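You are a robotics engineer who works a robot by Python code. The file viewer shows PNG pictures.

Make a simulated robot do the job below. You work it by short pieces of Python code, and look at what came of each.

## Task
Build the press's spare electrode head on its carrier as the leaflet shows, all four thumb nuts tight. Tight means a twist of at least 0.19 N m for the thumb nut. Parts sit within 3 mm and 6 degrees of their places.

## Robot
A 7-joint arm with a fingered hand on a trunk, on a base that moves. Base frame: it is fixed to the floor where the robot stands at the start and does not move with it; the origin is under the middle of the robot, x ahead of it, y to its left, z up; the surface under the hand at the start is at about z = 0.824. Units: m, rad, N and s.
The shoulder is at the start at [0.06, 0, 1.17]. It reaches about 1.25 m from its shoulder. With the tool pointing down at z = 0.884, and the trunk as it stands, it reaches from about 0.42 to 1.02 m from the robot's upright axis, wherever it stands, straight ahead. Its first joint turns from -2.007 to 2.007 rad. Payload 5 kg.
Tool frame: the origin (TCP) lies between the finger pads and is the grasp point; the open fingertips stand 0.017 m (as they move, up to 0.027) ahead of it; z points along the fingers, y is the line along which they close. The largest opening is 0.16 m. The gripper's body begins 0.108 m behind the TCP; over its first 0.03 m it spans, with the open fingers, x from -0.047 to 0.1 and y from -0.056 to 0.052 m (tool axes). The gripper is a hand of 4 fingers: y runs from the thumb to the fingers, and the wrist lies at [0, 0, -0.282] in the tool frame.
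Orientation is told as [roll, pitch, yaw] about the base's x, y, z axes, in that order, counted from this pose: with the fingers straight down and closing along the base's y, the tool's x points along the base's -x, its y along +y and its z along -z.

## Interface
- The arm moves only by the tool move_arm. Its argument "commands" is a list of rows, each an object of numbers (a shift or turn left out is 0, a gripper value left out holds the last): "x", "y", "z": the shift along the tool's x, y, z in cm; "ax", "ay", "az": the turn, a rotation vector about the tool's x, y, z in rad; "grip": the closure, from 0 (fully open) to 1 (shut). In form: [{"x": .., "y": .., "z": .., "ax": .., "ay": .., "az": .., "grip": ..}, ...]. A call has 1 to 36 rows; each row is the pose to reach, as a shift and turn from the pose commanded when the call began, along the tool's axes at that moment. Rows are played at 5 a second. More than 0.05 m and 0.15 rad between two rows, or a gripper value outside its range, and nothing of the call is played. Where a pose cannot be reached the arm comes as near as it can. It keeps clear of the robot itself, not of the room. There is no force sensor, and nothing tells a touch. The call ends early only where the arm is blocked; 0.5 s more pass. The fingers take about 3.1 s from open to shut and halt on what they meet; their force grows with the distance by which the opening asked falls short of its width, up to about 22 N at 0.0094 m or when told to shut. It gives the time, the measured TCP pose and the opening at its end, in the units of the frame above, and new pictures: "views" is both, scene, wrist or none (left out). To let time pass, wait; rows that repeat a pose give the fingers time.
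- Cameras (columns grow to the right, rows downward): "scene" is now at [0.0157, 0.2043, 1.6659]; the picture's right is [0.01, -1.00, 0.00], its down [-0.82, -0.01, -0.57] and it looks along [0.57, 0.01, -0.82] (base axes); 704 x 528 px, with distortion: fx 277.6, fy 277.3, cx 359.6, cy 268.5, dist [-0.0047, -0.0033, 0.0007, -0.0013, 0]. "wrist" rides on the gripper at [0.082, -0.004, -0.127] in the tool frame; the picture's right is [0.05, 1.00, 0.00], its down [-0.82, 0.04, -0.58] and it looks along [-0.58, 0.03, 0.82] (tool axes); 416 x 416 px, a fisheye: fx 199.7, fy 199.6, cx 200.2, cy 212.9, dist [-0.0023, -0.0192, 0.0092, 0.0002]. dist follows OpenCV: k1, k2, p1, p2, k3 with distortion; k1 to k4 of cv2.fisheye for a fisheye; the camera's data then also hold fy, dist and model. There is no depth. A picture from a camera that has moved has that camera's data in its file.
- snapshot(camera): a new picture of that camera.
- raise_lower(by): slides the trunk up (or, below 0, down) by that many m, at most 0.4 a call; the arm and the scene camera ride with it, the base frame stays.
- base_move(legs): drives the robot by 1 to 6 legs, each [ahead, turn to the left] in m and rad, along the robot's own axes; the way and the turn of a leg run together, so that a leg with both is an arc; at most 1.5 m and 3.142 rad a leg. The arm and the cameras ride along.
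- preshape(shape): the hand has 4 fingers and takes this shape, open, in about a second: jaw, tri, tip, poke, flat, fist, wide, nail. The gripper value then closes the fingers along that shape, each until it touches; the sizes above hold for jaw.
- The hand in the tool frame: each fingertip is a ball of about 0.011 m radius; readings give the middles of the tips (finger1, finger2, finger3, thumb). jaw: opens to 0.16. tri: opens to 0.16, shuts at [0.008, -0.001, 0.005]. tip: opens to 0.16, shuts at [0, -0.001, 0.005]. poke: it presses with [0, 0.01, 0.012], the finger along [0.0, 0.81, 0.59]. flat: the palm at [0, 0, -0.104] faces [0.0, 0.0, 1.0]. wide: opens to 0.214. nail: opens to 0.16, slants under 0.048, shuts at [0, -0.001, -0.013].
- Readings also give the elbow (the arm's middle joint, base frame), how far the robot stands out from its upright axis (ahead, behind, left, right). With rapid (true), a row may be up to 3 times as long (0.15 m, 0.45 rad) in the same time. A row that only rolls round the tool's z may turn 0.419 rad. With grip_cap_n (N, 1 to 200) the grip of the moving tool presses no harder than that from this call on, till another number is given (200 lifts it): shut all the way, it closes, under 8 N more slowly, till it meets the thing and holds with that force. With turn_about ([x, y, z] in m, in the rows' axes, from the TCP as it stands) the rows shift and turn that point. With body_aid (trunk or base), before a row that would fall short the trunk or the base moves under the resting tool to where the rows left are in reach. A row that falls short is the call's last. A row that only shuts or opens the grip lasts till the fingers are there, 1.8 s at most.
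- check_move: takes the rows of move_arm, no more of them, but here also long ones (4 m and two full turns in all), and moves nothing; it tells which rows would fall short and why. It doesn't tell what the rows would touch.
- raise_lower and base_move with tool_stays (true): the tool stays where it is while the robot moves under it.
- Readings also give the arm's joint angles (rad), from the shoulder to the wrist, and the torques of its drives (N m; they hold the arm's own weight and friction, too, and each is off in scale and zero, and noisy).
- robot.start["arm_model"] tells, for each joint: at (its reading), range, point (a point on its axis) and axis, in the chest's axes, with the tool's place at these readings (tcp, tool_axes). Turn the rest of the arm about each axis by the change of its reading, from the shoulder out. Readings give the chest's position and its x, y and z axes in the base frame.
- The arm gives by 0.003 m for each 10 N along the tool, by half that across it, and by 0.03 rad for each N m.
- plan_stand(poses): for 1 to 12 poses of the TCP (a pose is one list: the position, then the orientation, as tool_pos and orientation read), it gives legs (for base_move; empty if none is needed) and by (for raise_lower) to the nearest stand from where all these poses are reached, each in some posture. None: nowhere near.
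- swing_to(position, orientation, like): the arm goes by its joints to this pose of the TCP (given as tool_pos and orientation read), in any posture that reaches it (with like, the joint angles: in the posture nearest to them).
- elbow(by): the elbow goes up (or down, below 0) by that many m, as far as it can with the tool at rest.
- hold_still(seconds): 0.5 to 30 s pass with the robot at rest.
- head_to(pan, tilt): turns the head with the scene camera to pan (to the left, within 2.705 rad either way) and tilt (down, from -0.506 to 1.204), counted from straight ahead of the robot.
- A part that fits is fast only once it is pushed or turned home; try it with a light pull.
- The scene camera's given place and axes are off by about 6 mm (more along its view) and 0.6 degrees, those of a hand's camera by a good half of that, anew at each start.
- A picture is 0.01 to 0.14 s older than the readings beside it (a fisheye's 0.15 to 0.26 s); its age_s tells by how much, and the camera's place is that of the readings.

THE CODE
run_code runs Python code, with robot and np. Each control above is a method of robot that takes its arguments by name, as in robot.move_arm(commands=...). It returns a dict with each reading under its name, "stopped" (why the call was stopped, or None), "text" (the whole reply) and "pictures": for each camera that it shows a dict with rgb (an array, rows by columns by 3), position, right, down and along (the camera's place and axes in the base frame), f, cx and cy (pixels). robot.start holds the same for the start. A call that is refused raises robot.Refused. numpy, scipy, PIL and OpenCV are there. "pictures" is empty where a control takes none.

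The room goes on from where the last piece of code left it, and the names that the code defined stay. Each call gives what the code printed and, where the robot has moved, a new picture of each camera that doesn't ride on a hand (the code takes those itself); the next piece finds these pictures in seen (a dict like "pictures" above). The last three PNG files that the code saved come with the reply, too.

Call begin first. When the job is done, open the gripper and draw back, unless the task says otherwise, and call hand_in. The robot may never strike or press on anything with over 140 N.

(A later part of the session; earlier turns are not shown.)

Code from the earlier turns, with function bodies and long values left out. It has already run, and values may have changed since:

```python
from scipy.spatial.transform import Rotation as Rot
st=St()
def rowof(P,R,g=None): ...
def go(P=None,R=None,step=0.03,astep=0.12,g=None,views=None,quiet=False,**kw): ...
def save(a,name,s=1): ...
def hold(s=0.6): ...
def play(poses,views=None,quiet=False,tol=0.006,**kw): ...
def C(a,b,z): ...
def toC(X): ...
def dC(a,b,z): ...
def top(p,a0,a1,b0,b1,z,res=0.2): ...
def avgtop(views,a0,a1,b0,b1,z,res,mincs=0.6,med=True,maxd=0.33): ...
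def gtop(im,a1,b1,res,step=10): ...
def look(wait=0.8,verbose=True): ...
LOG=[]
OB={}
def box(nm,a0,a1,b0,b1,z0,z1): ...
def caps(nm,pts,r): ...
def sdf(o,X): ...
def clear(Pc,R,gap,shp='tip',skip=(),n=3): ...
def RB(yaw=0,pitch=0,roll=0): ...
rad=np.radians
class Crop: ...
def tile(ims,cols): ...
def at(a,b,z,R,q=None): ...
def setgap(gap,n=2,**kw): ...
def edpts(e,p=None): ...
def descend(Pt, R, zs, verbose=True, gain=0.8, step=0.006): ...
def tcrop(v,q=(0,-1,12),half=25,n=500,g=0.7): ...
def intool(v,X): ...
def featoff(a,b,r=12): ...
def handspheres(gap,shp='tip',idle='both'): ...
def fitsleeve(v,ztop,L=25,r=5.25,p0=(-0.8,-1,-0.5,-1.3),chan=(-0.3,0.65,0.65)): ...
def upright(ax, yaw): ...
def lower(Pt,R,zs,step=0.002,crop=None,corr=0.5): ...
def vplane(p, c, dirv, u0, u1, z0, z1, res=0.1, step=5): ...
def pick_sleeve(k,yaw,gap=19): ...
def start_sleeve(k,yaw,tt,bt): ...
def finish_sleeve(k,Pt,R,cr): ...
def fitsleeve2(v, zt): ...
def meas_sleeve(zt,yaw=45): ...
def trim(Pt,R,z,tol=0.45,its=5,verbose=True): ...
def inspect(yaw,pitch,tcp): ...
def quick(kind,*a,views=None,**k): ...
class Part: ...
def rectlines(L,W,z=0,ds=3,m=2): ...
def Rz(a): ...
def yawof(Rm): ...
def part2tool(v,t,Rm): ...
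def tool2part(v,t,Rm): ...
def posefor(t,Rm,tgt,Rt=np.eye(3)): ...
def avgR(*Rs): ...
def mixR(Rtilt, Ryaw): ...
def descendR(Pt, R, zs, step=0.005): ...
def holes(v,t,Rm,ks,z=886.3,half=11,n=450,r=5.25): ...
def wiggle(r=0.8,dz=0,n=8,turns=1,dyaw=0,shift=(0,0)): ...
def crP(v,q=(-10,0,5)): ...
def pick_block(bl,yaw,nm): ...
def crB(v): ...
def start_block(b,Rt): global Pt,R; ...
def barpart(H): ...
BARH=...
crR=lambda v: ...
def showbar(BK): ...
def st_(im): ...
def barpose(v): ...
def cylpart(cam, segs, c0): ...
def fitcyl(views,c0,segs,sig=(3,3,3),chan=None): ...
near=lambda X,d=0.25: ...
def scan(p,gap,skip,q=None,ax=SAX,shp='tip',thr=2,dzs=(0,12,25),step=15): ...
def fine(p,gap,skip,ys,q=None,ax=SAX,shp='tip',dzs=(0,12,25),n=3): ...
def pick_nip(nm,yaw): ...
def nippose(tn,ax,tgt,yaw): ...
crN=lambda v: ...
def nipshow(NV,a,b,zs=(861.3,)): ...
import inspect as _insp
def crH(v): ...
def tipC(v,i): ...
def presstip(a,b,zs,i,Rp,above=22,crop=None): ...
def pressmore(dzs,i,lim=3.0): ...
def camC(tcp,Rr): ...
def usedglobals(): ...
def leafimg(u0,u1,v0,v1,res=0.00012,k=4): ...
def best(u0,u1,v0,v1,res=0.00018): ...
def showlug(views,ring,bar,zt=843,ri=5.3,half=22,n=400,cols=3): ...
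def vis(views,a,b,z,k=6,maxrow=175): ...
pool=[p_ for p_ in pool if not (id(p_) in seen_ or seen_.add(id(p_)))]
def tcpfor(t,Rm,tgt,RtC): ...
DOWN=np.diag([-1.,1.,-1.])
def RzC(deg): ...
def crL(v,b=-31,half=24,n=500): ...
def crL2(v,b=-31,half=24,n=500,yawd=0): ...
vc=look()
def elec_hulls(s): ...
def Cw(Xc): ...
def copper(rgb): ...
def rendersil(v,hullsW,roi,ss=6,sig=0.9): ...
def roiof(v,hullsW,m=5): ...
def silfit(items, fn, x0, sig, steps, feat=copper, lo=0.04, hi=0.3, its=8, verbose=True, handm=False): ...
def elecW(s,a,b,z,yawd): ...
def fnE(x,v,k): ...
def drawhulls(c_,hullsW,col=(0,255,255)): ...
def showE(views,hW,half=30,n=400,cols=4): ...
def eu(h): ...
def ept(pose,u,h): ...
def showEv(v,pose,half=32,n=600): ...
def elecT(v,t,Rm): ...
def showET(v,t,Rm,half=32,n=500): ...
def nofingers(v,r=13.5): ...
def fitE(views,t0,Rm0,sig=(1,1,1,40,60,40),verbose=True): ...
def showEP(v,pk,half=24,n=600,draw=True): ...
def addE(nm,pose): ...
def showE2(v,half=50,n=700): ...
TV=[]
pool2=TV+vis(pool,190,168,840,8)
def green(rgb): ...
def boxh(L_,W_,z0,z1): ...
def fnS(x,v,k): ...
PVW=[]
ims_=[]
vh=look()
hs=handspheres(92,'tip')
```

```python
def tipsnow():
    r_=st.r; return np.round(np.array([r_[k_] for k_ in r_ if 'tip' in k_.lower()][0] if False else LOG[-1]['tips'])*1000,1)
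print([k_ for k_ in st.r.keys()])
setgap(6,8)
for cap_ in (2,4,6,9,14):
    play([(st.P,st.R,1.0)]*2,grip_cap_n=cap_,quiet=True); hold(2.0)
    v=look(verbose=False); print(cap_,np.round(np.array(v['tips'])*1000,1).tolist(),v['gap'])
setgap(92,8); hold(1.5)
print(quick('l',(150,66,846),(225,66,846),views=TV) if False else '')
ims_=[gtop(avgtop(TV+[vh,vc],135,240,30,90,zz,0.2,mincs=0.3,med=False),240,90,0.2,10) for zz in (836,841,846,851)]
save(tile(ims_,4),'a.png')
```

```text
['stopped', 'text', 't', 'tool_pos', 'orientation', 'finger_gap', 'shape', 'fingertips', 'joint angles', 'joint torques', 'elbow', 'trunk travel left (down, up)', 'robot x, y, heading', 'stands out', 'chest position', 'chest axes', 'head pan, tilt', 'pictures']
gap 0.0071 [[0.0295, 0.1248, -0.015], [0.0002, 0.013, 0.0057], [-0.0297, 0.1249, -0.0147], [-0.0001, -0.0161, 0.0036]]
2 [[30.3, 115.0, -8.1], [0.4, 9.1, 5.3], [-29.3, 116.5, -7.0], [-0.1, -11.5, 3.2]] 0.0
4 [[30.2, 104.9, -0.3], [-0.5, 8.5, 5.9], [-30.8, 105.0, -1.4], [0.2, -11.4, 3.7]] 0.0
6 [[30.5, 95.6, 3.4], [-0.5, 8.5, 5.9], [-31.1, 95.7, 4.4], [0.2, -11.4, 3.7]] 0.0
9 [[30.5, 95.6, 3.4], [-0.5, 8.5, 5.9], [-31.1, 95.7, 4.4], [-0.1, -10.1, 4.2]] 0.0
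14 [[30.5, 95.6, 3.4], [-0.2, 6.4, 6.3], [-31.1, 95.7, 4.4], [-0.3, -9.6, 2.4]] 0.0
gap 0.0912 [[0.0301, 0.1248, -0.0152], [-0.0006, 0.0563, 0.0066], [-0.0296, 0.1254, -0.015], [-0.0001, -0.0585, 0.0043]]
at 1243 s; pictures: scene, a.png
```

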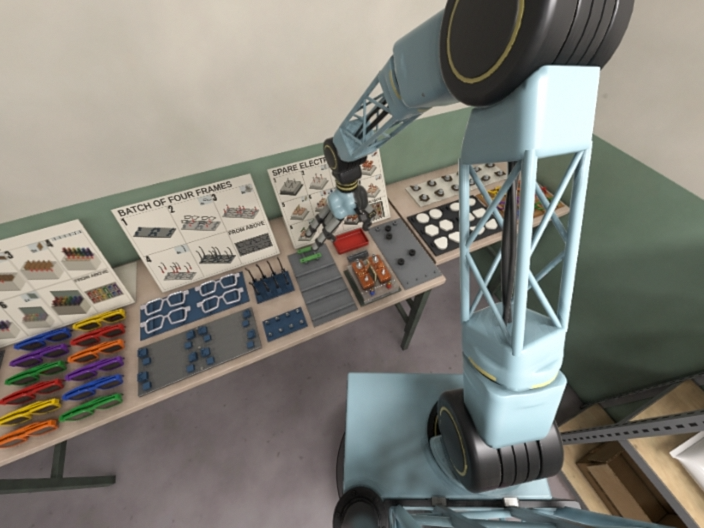

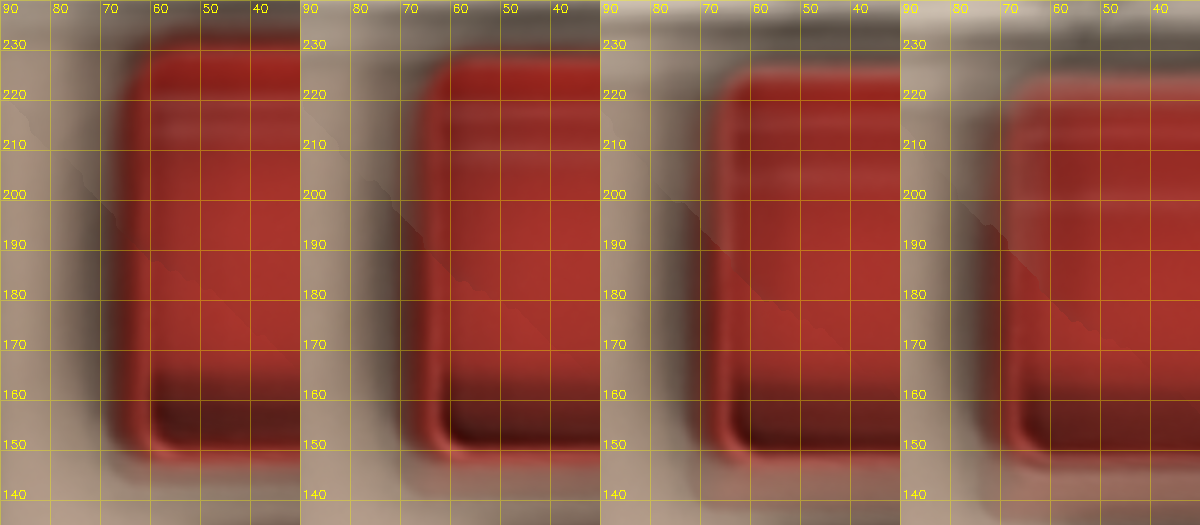

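```python
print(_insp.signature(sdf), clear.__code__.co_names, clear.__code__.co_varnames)
def mysph(gap,swing):
    S_,lab=handspheres(gap,'tip'); S_=np.array(S_); lab=np.array(lab)
    keep=np.array([not (l_.startswith('j') or l_.startswith('i') or l_ in('f0','th')) for l_ in lab])
    out=[(s_,l_) for s_,l_ in zip(S_[keep],lab[keep])]
    def chain(pts,r0,r1,nm):
        pts=np.array(pts,float)
        for i_ in range(len(pts)-1):
            for t_ in np.linspace(0,1,7): out.append((np.r_[pts[i_]+(pts[i_+1]-pts[i_])*t_,r0+(r1-r0)*(i_+t_)/(len(pts)-1)],nm))
    for s_ in np.linspace(0,swing,3):
        tipy=np.interp(s_,[0,2,4,6],[124.5,115,105,95.5]); tipz=np.interp(s_,[0,2,4,6],[-14.5,-7.5,-0.5,4.4])
        for x_ in (-30,30): chain([(x_,tipy,tipz),(x_,105-3.3*s_,-35+2.2*s_),(x_,78-1.3*s_,-66+s_),(x_,40,-115)],11,14,'i%d'%x_)
    h_=gap/2+10.5
    chain([(0,h_,6.2),(0,h_+17,-14),(0,h_+24,-55),(0,40,-115)],11,14,'f0')
    chain([(0,-h_-2,4.6),(0,-h_-19,-12),(0,-h_-30,-55),(0,-38,-115)],13,15,'th')
    return np.array([o_[0] for o_ in out]),[o_[1] for o_ in out]
def clear2(Pw,Rw,gap,swing=6,skip=(),n=4,sph=None):
    S_,lab=sph if sph is not None else mysph(gap,swing)
    Xc=np.array([toC(Pw+Rw@s_[:3]/1000) for s_ in S_]); res_=[]
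    for k_,o_ in OB.items():
        if k_ in skip: continue
        d_=sdf(o_,Xc)-S_[:,3]; i_=int(np.argmin(d_)); res_.append((round(float(d_[i_]),1),k_,str(lab[i_])))
    return sorted(res_)[:n]
QS=np.array([0,-1,5.3])
def Rtilt(yawd,pitchd=0,rolld=0):
    return RB(rad(yawd),rad(pitchd))@Rot.from_rotvec([-rad(rolld),0,0]).as_matrix()
print(Rtilt(0,0,2)-upright((0,-np.sin(rad(2)),1),0))
box('tray',148,228,-66,66,824,846)
for nm,(aa,bb,yw_,pp) in dict(stN=(169.55,168.0,-180,0),stF=(214.4,165.7,-2.9,-10)).items():
    Rr=Rtilt(yw_,pp,2); Pq=at(aa,bb,842,Rr,QS)
    print(nm,clear2(Pq,Rr,91,2,skip=(nm,)), clear2(Pq+np.array([0,0,0.03]),Rr,78,2,skip=(nm,)))
for bb,pp in ((31.3,-10),(-31.2,0)):
    Rr=Rtilt(-90,pp,2); Pq=at(0,bb,909.8,Rr,QS); print(bb,clear2(Pq,Rr,78,6),clear2(Pq,Rr,90,6))
```

```text
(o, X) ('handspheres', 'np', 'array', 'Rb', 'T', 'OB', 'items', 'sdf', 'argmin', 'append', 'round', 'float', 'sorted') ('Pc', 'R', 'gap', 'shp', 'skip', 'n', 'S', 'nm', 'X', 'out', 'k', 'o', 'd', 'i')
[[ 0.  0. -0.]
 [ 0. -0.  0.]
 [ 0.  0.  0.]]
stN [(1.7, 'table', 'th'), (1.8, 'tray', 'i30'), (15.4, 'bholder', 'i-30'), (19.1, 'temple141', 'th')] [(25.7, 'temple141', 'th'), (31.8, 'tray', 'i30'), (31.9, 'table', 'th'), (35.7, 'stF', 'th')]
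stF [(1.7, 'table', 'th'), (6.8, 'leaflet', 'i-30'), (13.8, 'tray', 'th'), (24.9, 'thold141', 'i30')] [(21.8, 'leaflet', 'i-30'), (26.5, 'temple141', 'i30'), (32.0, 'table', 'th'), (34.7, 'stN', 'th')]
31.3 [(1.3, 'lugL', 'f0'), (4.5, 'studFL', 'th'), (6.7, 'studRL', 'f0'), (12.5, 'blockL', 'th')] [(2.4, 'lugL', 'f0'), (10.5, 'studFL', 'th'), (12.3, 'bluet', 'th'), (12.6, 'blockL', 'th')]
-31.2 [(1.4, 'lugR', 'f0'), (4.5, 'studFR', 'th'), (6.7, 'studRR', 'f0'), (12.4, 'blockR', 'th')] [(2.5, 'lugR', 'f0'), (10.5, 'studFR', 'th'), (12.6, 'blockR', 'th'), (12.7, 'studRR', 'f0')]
at 1243 s; pictures: none, as the robot has not moved
```

```python
for pp in (0,3,6,9):
    Rr=Rtilt(-180,pp,2.5); print(pp,clear2(at(169.55,168,842,Rr,QS),Rr,91,2,skip=('stN','table'),n=2))
def strapW(a,b,zt,yawd): return [Cw(boxh(80,15.8,zt-6,zt)@RzC(yawd).T+np.array([a,b,0]))]
def showS(v,a,b,zt,yawd,half=55,n=900):
    c_=Crop(v,C(a,b,zt),half,n,up=(0,0,1)); drawhulls(c_,strapW(a,b,zt,yawd))
    for s_ in (-30,30): c_.circ(C(a+s_*np.cos(rad(yawd)),b+s_*np.sin(rad(yawd)),zt),3.3)
    return c_.im
R=Rtilt(-180,5,2.5); Pt=at(169.55,168.0,842,R,QS)
go(C(100,50,1010),RB(rad(-90)),quiet=True)
go(C(130,90,990),Rtilt(-180,5,2.5),quiet=True)
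print([clear2(Pt+np.array([0,0,z_]),R,91,0,skip=('stN',),n=2) for z_ in (0.09,0.06,0.03)])
go(Pt+np.array([0,0,0.08]),R,quiet=True)
descend(Pt,R,[45,22])
print(np.round(st.r['joint angles'],2))
v=LOG[-1]; print([tipC(v,i).round(1) for i in range(4)])
save(showS(v,169.55,168,840.3,90),'a.png')
```

```text
0 [(2.8, 'tray', 'i30'), (16.2, 'bholder', 'i-30')]
3 [(4.4, 'tray', 'i30'), (14.6, 'bholder', 'i-30')]
6 [(3.7, 'tray', 'i-30'), (13.0, 'bholder', 'i-30')]
9 [(3.1, 'tray', 'i-30'), (11.5, 'bholder', 'i-30')]
[[(36.0, 'temple141', 'th'), (76.0, 'thold141', 'th')], [(26.0, 'temple141', 'th'), (52.7, 'thold141', 'th')], [(17.3, 'temple141', 'th'), (30.9, 'thold141', 'th')]]
 z+45.0 true-aim [ 3.67 -1.76 -2.3 ] mrad [-6.7 -0.3  1.7] gap 91.2
 z+22.0 true-aim [ 0.96  0.17 -0.38] mrad [-7.4  0.3  2.4] gap 91.2
[-0.9   0.81 -0.38  1.74  0.39  0.58  1.46]
[array([198.5,  43.6, 893. ]), array([170.7, 112. , 865.4]), array([139.1,  42.8, 887.7]), array([170.4, 225.6, 861.7])]
at 1255 s; pictures: scene, a.png
```

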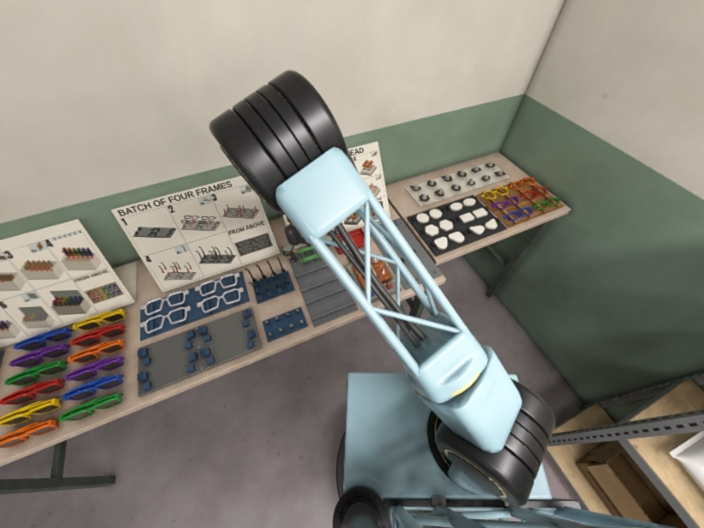

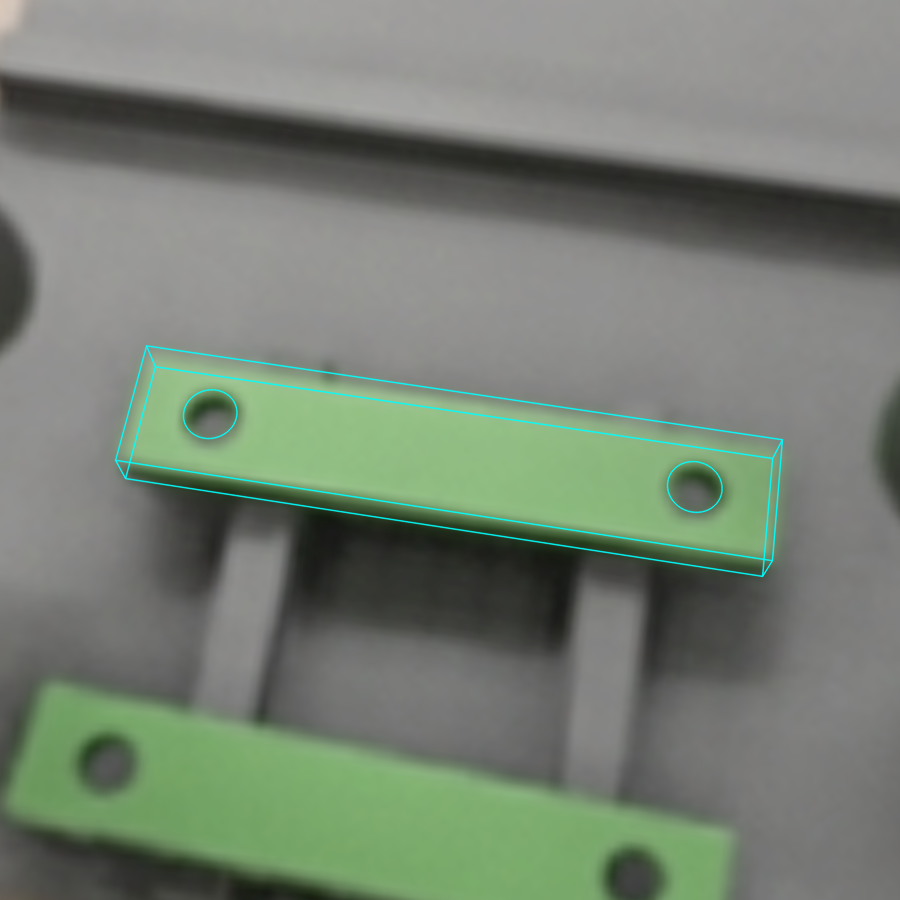

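```python
R=Rtilt(-180,5,1.8); Pt=at(169.55,167.6,841.7,R,QS)
featoff(170,138,16); featoff(170,168,20); featoff(170,198,16)
descend(Pt,R,[10,3,0.3])
trim(Pt,R,0,tol=0.6,its=3)
v=LOG[-1]; print([tipC(v,i).round(1) for i in range(4)])
play([(st.P,st.R,1.0)]*2,grip_cap_n=2,quiet=True); hold(1.5)
vg=look(); print([tipC(vg,i).round(1) for i in range(4)], vg['gap'])
save(showS(vg,169.55,168,840.3,90),'a.png')
```

```text
z+10.0 true-aim [-0.47 -0.82 -0.82] mrad [5.4 1.  2.1] gap 91.2
 z+3.0 true-aim [-1.44 -0.59 -1.17] mrad [6.3 0.6 1.8] gap 91.2
 z+0.3 true-aim [ 0.43  0.48 -0.42] mrad [ 3.5 -0.6  1.9] gap 91.2
  trim by [-0.26 -0.29  0.04] -> [ 0.46 -0.38 -0.96]
[array([198.2,  42. , 866.9]), array([170.3, 111.1, 841.1]), array([138.7,  41.4, 861.6]), array([169.8, 224.8, 840.3])]
loc n=2/91 TCP [169.56 166.37 846.3 ] sd [0.07 0.07 0.15] -cmd [ 1.86 -3.3  -2.01] rot-cmd [5.9 1.7 2.1]
[array([198.8,  50.9, 859.7]), array([170.6, 118.6, 840.2]), array([138.9,  50.4, 854.2]), array([169.7, 217.6, 840.9])] 76.0
at 1265 s; pictures: scene, a.png
```

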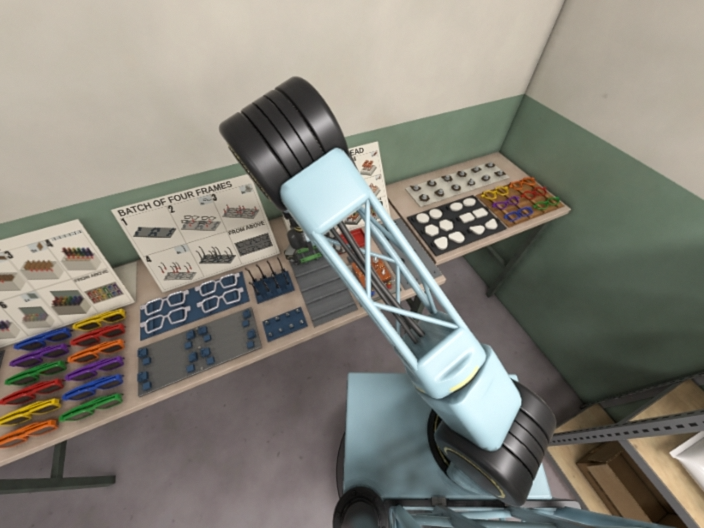

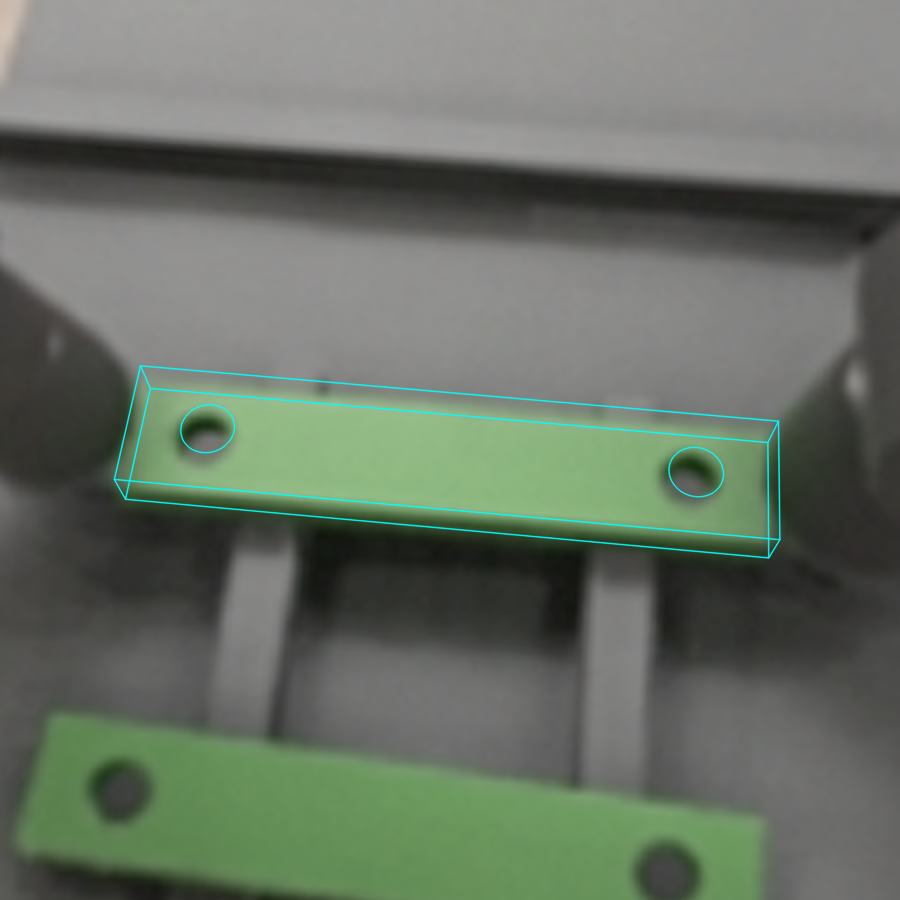

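```python
ts0,Rs0=part2tool(vg,np.array([169.6,168.0,840.3]),RzC(-180)@DOWN)   # part frame: origin top centre, y along strap, z down
print(ts0,Rs0)
go(st.P+np.array([0,0,0.010]),st.R,step=0.003,quiet=True)
go(st.P+np.array([0,0,0.025]),st.R,step=0.01,quiet=True)
vl=look(); print(vl['gap'])
OB.pop('stN')
go(st.P+dC(-40,-30,30),st.R,quiet=True)
play([(st.P,st.R,1.0)]*2,grip_cap_n=6,quiet=True); hold(1.5)
go(at(90,140,905,Rtilt(-130,5,1.8),QS),Rtilt(-130,5,1.8),quiet=True) if clear2(at(90,140,905,Rtilt(-130,5,1.8),QS),Rtilt(-130,5,1.8),78,6,n=1)[0][0]>20 else print('skip')
vl2=look(); print(vl2['gap'],np.round(np.array(vl2['tips'])*1000,1))
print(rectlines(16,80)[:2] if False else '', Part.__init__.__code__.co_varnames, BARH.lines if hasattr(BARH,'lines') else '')
STRAP=Part([((-7.9,-33,0),(-7.9,33,0)),((7.9,-33,0),(7.9,33,0))],[((0,-30,0),3.3,12,0,360),((0,30,0),3.3,12,0,360)])
ims_=[]
for v_ in (vl,vl2):
    c_=tcrop(v_,(0,-1,6),52,800); STRAP.draw(c_,ts0,Rs0); ims_.append(c_.im[250:550])
save(np.vstack(ims_),'a.png')
```

```text
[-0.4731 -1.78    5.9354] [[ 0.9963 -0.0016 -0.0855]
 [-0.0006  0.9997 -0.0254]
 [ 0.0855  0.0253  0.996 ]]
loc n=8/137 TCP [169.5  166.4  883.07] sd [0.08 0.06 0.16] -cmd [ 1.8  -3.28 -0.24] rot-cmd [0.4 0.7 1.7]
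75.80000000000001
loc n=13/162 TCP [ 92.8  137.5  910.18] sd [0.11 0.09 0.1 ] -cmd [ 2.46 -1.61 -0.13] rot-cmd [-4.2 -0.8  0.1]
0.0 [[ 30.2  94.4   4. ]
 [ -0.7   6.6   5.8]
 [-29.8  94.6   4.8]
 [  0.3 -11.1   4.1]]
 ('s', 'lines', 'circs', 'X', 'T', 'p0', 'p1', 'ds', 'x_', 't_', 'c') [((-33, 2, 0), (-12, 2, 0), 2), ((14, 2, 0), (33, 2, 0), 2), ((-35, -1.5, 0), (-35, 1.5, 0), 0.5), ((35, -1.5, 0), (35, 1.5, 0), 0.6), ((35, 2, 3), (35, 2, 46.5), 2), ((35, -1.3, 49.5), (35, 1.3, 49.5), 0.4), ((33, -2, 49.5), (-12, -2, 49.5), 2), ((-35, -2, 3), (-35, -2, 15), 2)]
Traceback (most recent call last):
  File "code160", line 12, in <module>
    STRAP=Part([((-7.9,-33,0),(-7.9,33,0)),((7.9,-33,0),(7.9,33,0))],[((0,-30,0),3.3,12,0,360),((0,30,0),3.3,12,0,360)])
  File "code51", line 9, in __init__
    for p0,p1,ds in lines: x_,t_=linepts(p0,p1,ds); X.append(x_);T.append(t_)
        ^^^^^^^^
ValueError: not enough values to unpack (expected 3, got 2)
at 1274 s; pictures: scene
```

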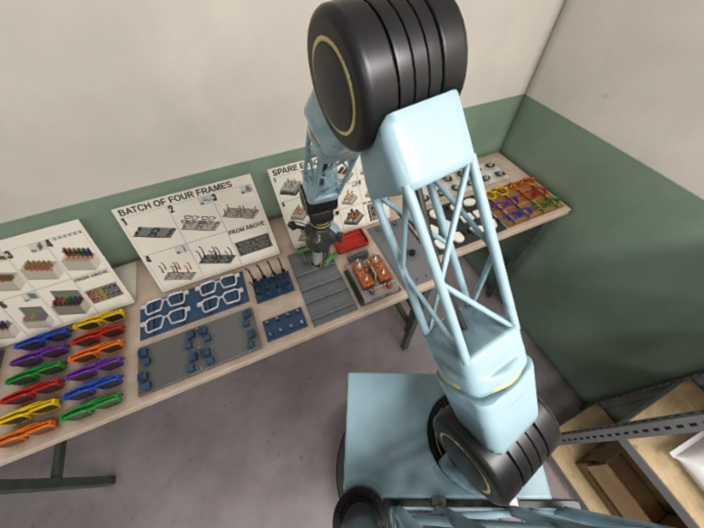

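```python
save(tile([vl['rgb'],vl2['rgb']],2),'b.png',1.7)
go(C(100,110,975),RB(rad(-90)),quiet=True); vf1=look()
go(C(170,120,985),RB(rad(0)),quiet=True); vf2=look()
save(tile([vf1['rgb'],vf2['rgb']],2),'c.png',1.7)
save(gtop(avgtop([vf1,vf2],60,250,60,260,834,0.25,mincs=0.3),250,260,0.25,20),'a.png')
```

```text
loc n=9/259 TCP [100.47 108.12 974.67] sd [0.16 0.12 0.1 ] -cmd [ 0.47 -1.88 -0.33] rot-cmd [-4.   1.3 -2.2]
loc n=25/224 TCP [169.38 117.41 984.55] sd [0.15 0.08 0.11] -cmd [-0.62 -2.59 -0.45] rot-cmd [ 0.8  3.7 -3.6]
at 1280 s; pictures: scene, b.png, c.png, a.png
```

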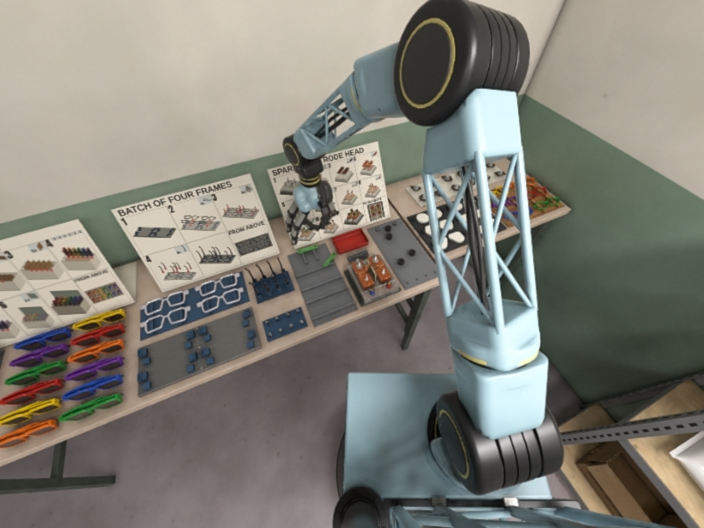

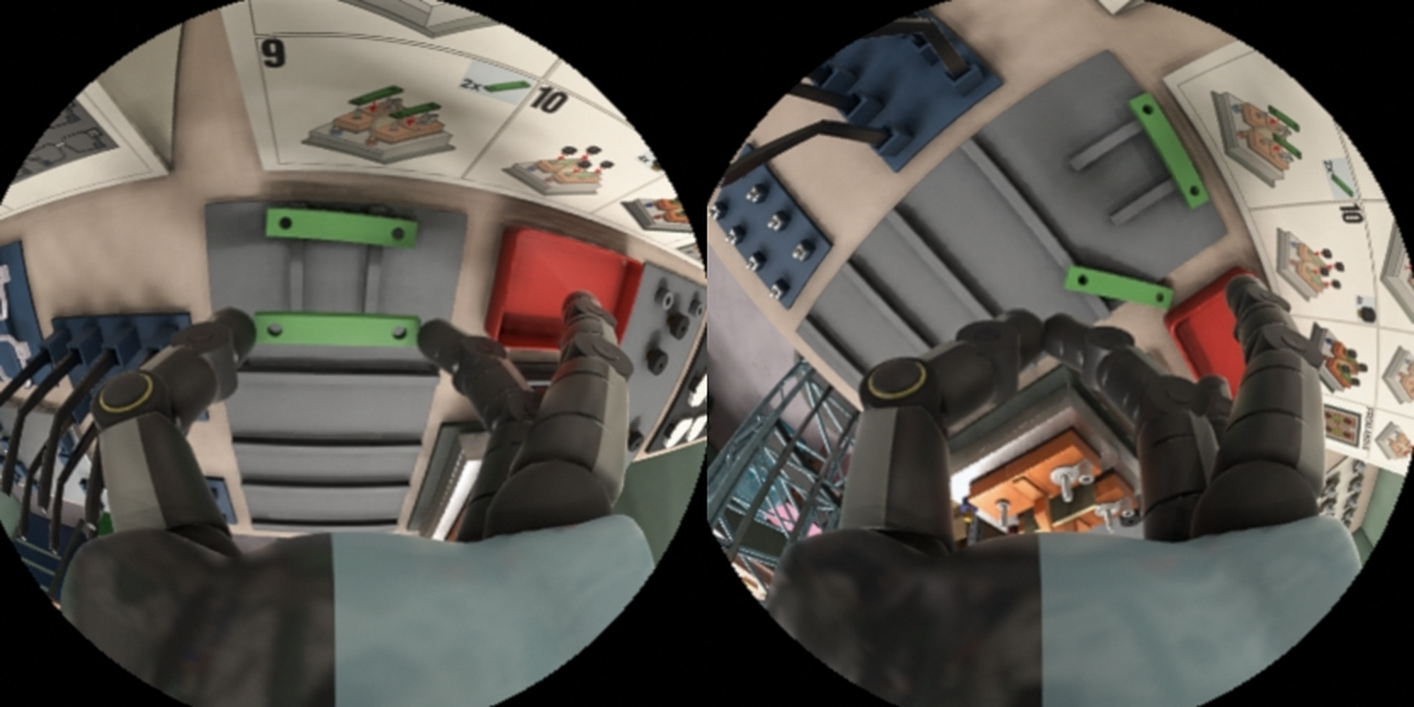

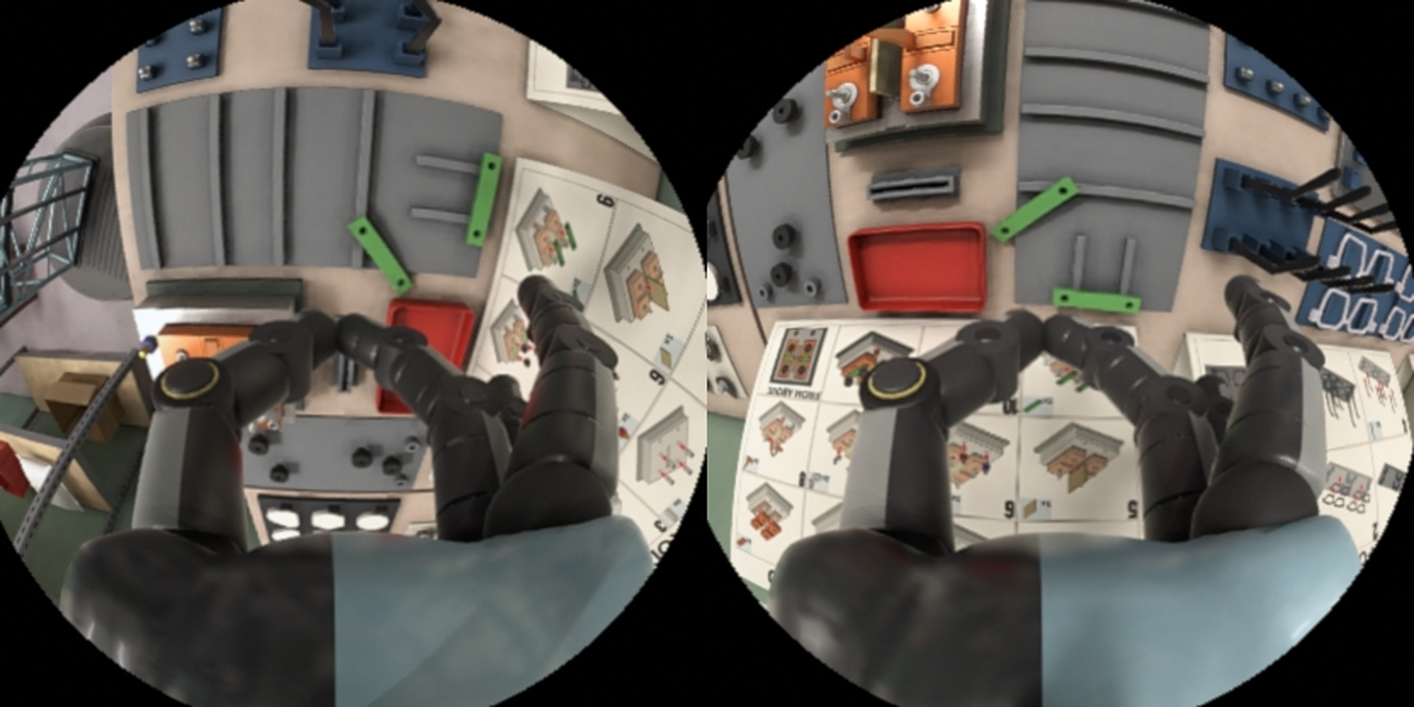

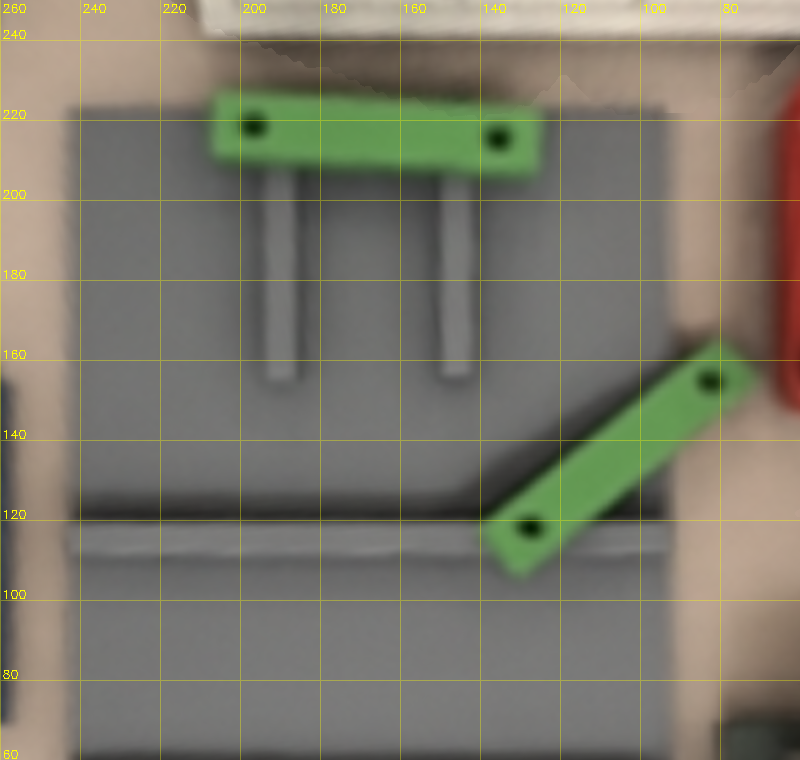

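```python
STRAP=Part([((-7.9,-33,0),(-7.9,33,0),3),((7.9,-33,0),(7.9,33,0),3)],[((0,-30,0),3.3,12,0,360),((0,30,0),3.3,12,0,360)])
ims_=[]
for v_ in (vg,vl):
    c_=tcrop(v_,(0,-1,6),62,1200); ims_.append(c_.im[380:800].copy()); STRAP.draw(c_,ts0,Rs0); ims_.append(c_.im[380:800])
    print(np.round(np.array(v_['tips'])*1000,1).tolist())
save(np.vstack(ims_),'a.png')
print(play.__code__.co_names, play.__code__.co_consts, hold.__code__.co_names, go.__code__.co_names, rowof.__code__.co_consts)
print(st.__dict__.keys() if hasattr(st,'__dict__') else '')
```

```text
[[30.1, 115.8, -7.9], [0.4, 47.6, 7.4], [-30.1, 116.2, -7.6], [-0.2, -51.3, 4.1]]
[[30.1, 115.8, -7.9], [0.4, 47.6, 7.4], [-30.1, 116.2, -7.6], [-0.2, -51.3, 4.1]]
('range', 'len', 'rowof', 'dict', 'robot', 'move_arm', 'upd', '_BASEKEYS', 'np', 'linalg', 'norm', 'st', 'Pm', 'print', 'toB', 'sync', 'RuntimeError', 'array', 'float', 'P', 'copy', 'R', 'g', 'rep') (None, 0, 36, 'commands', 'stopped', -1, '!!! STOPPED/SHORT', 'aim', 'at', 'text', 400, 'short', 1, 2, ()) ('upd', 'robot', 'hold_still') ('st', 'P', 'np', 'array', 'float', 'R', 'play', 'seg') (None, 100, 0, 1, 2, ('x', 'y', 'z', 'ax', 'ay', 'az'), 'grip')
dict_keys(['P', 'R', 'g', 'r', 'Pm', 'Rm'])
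at 1280 s; pictures: a.png
```

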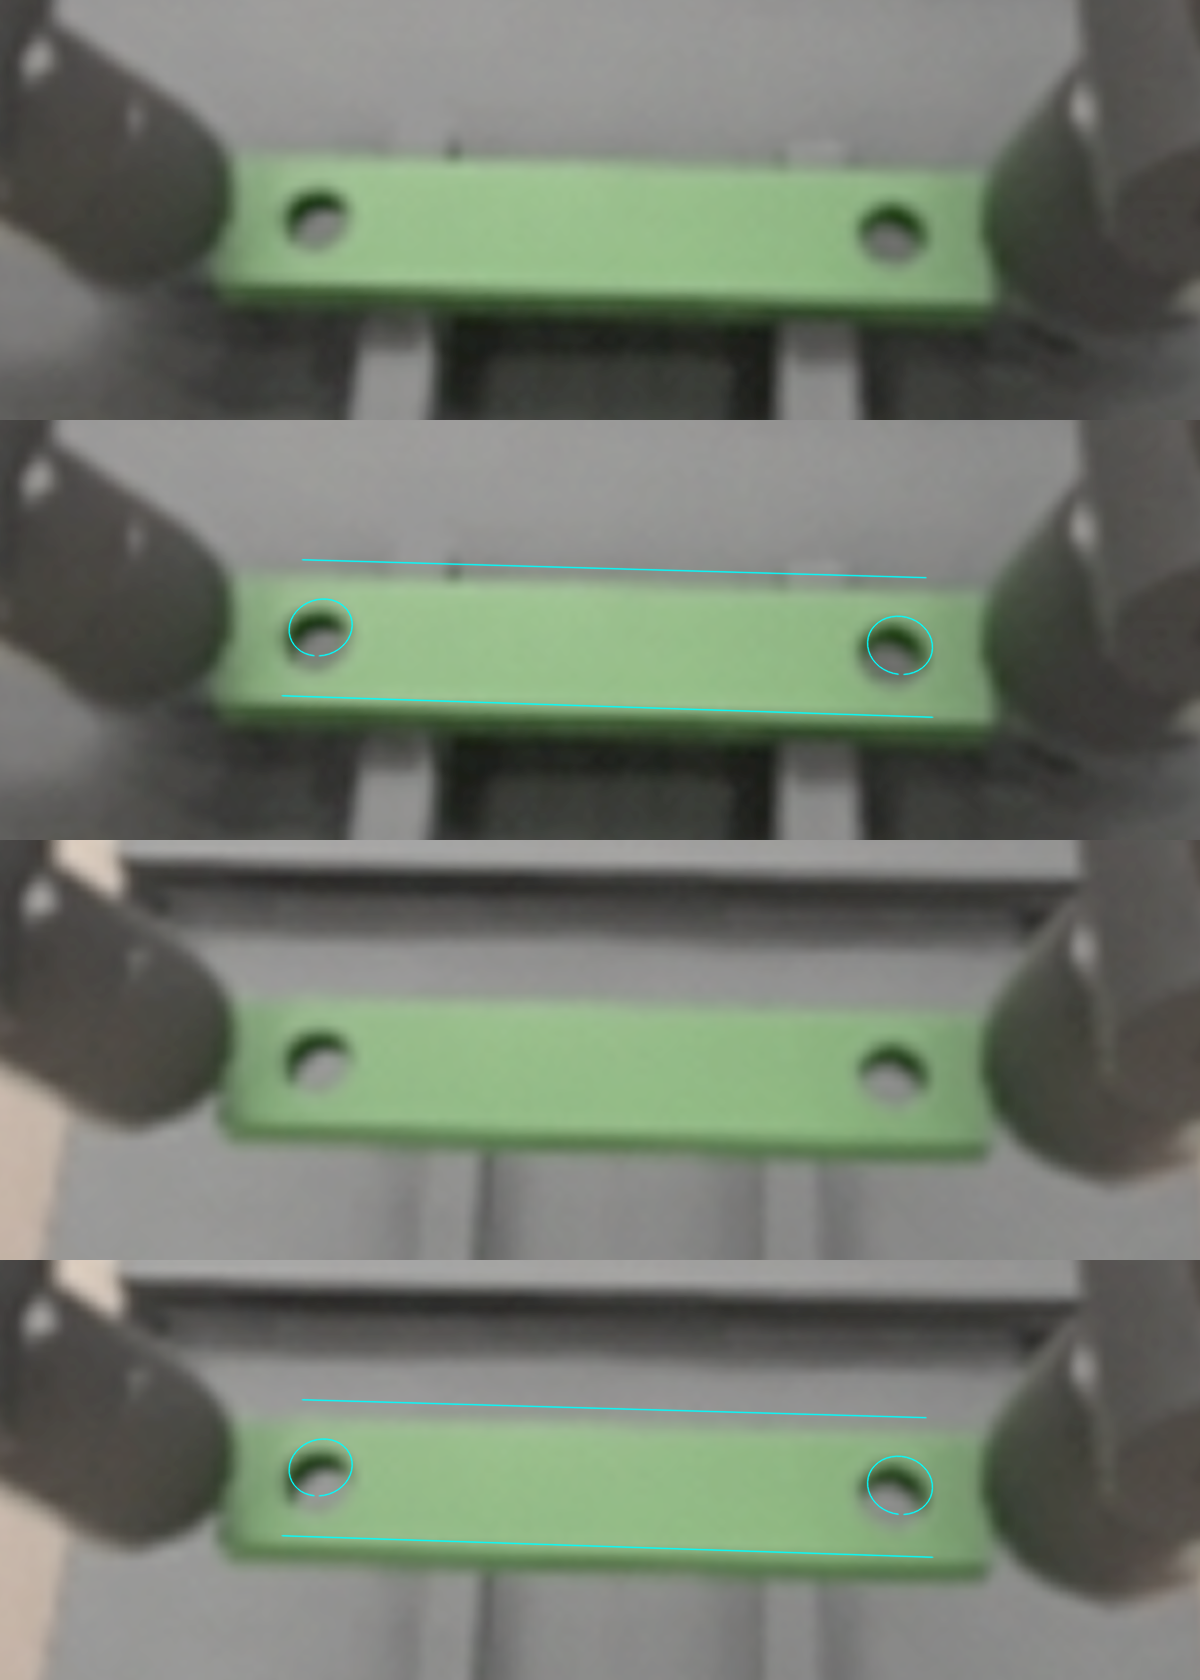

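```python
setgap(91,8)
caps('stfall',[(112,133,839),(158,77,829)],9)
featoff(135,105,45)
QS=np.array([0,-1.6,5.7])
R=Rtilt(-2.9,-10,1.9); Pt=at(214.4,165.7,839.8,R,QS)
print([clear2(Pt+np.array([0,0,z_]),R,91,3,skip=('stF',),n=3) for z_ in (0.06,0.03,0)])
go(Pt+np.array([-0.01,0,0.08]),R,quiet=True)
descend(Pt,R,[45,22])
v=LOG[-1]; print([tipC(v,i).round(1) for i in range(4)])
save(showS(v,214.4,165.7,840.3,87.1),'a.png')
```

```text
gap 0.091 [[0.0302, 0.1245, -0.0151], [-0.0001, 0.0564, 0.0072], [-0.0299, 0.1248, -0.0148], [-0.0012, -0.0579, 0.0039]]
[[(29.7, 'temple141', 'i30'), (33.7, 'leaflet', 'i-30'), (53.3, 'thold141', 'i30')], [(18.7, 'leaflet', 'i-30'), (26.3, 'temple141', 'i30'), (30.0, 'table', 'th')], [(0.0, 'table', 'th'), (3.6, 'leaflet', 'i-30'), (13.8, 'tray', 'th')]]
 z+45.0 true-aim [ 1.83  1.51 -1.32] mrad [-1.5  2.4  0.3] gap 91.0
 z+22.0 true-aim [-0.06 -0.25 -0.77] mrad [-1.6  2.7 -0.2] gap 91.0
[array([186.7, 292.4, 880.2]), array([217.3, 223.4, 861.4]), array([245.9, 289.7, 890.2]), array([212.7, 109.1, 861.3])]
at 1289 s; pictures: scene, a.png
```

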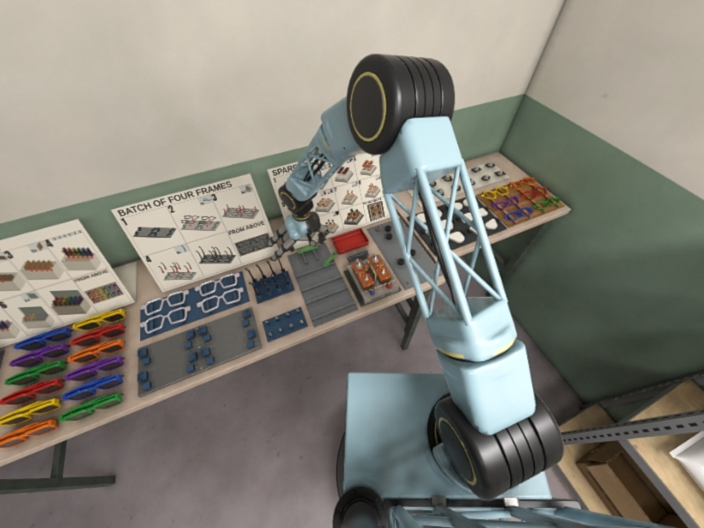

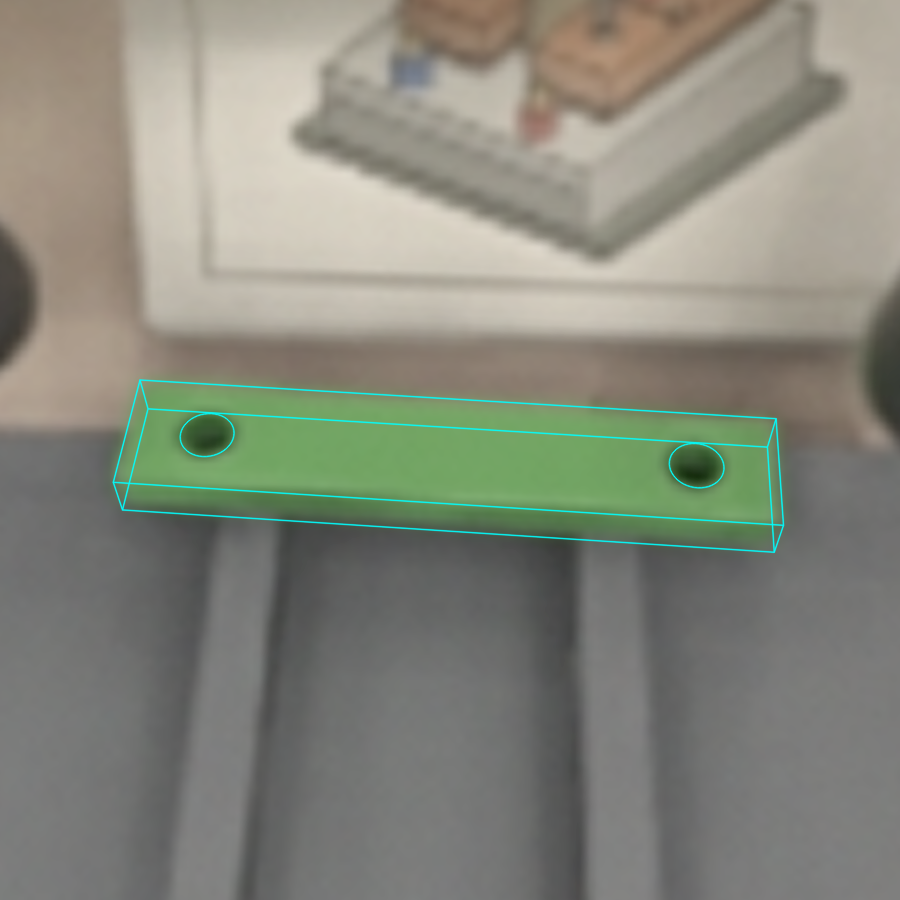

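```python
R=Rtilt(-2.9,-14,1.9); Pt=at(214.2,165.7,839.3,R,QS)
print(clear2(Pt,R,91,2.5,skip=('stF',),n=4))
featoff(214,136,16); featoff(214,166,20); featoff(215,196,16)
descend(Pt,R,[10,3,0.3])
trim(Pt,R,0,tol=0.6,its=2)
v=LOG[-1]; print([tipC(v,i).round(1) for i in range(4)], 'cmd z',toC(st.P)[2]-toC(Pt)[2])
play([(st.P,st.R,1.0)]*2,grip_cap_n=2.5,quiet=True); hold(1.5)
vg=look(); print([tipC(vg,i).round(1) for i in range(4)], vg['gap'])
ts0,Rs0=part2tool(vg,np.array([214.4,165.7,840.3]),RzC(-2.9)@DOWN); print(ts0)
go(st.P+np.array([0,0,0.004]),st.R,step=0.002,quiet=True)
vl=look(); print(vl['gap'])
def showST(views,t,Rm,draw=True):
    ims_=[]
    for v_ in views:
        c_=tcrop(v_,(0,-1,6),62,1200)
        if draw: STRAP.draw(c_,t,Rm)
        ims_.append(c_.im[440:760])
    return np.vstack(ims_)
save(showST([v,vg,vl],ts0,Rs0),'a.png')
```

```text
[(-0.4, 'table', 'th'), (6.8, 'leaflet', 'i-30'), (13.6, 'tray', 'th'), (21.5, 'thold141', 'i30')]
 z+10.0 true-aim [-0.49  0.05 -0.04] mrad [ 0.   2.3 -0.8] gap 91.0
 z+3.0 true-aim [ 0.09 -0.77 -1.57] mrad [ 0.2  2.3 -2.1] gap 91.0
 z+0.3 true-aim [-0.57  0.71 -0.06] mrad [ 0.3  2.1 -1.1] gap 91.0
  trim by [ 0.34 -0.42 -0.07] -> [-0.54  0.73  0.21]
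  trim by [ 0.32 -0.44 -0.06] -> [-0.14 -0.41  1.12]
[array([185.1, 292.3, 857.5]), array([217. , 223.2, 840.9]), array([243.5, 289.6, 871.6]), array([212.4, 109. , 840.6])] cmd z 1.1500354803561095
loc n=9/39 TCP [212.97 166.89 845.78] sd [0.21 0.08 0.11] -cmd [ 0.17 -1.47 -0.25] rot-cmd [ 0.5  1.7 -0.2]
[array([187. , 281.3, 847.1]), array([216.4, 215. , 841.2]), array([245.4, 278.3, 862.5]), array([211.7, 114.4, 840.3])] 76.30000000000001
[-0.1265 -1.3066  5.6313]
loc n=10/40 TCP [213.45 167.16 848.55] sd [0.17 0.06 0.09] -cmd [ 0.65 -1.21 -1.48] rot-cmd [ 0.   2.  -1.7]
76.30000000000001
at 1300 s; pictures: scene, a.png
```

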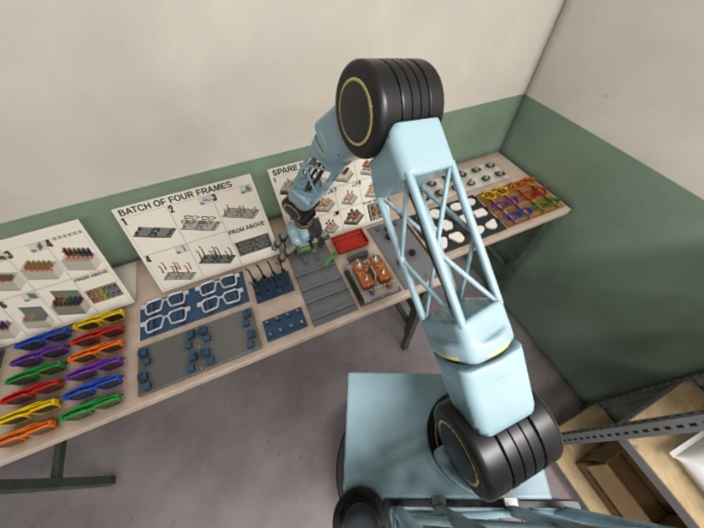

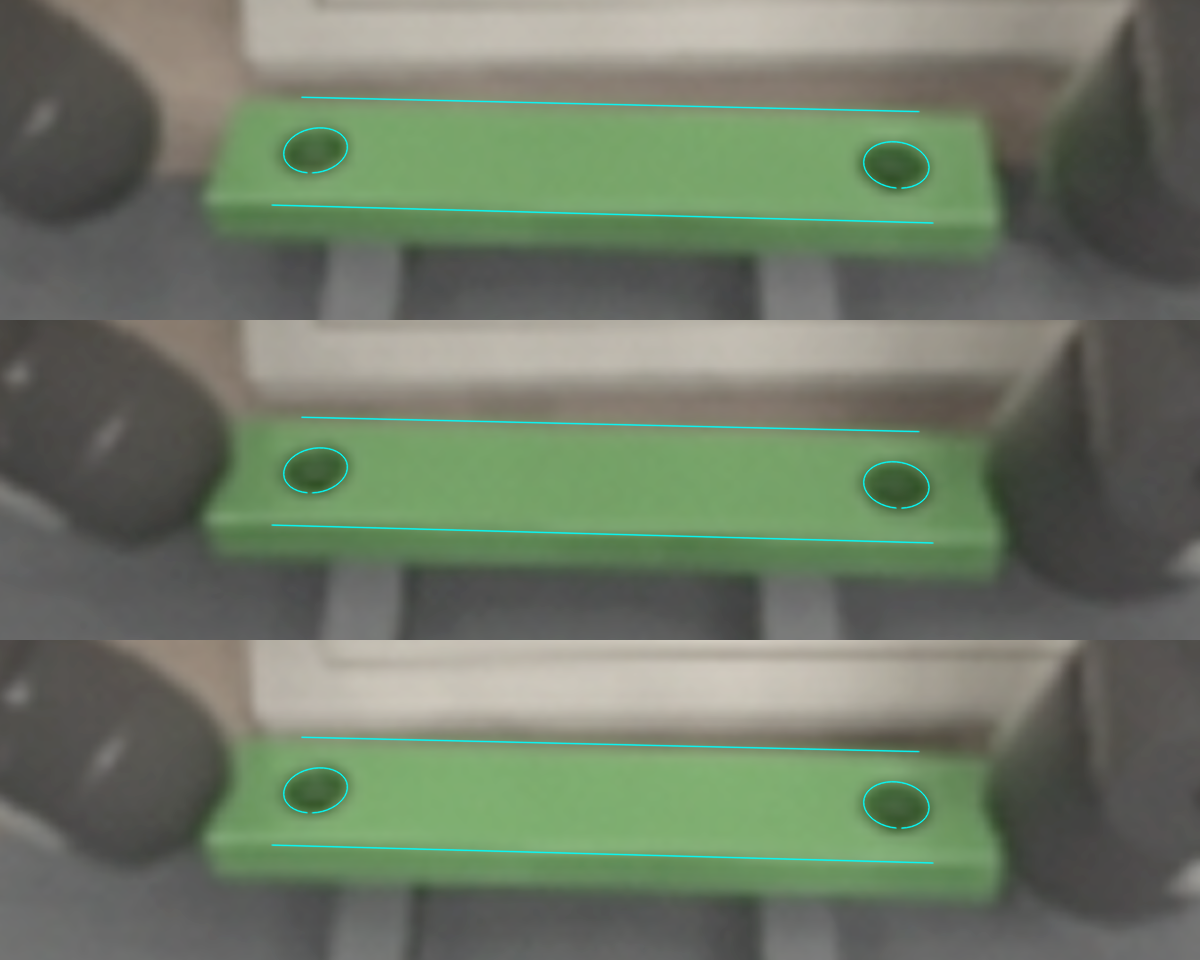

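```python
Pb=st.P.copy()
go(Pb+dC(-18,0,1),st.R,quiet=True)
for k_ in range(2):
    go(Pb+dC(-3,-6,1),st.R,quiet=True); go(Pb+dC(-18,3,1),st.R,quiet=True)
go(Pb+dC(-18,0,0),st.R,quiet=True)
hold(4)
vl2=look(); print(vl2['gap'])
save(showST([vl,vl2],ts0,Rs0),'a.png')
```

```text
loc n=8/46 TCP [195.46 166.74 849.33] sd [0.2  0.06 0.1 ] -cmd [ 0.65 -1.62 -0.7 ] rot-cmd [ 0.1  1.9 -0.8]
76.30000000000001
at 1309 s; pictures: scene, a.png
```

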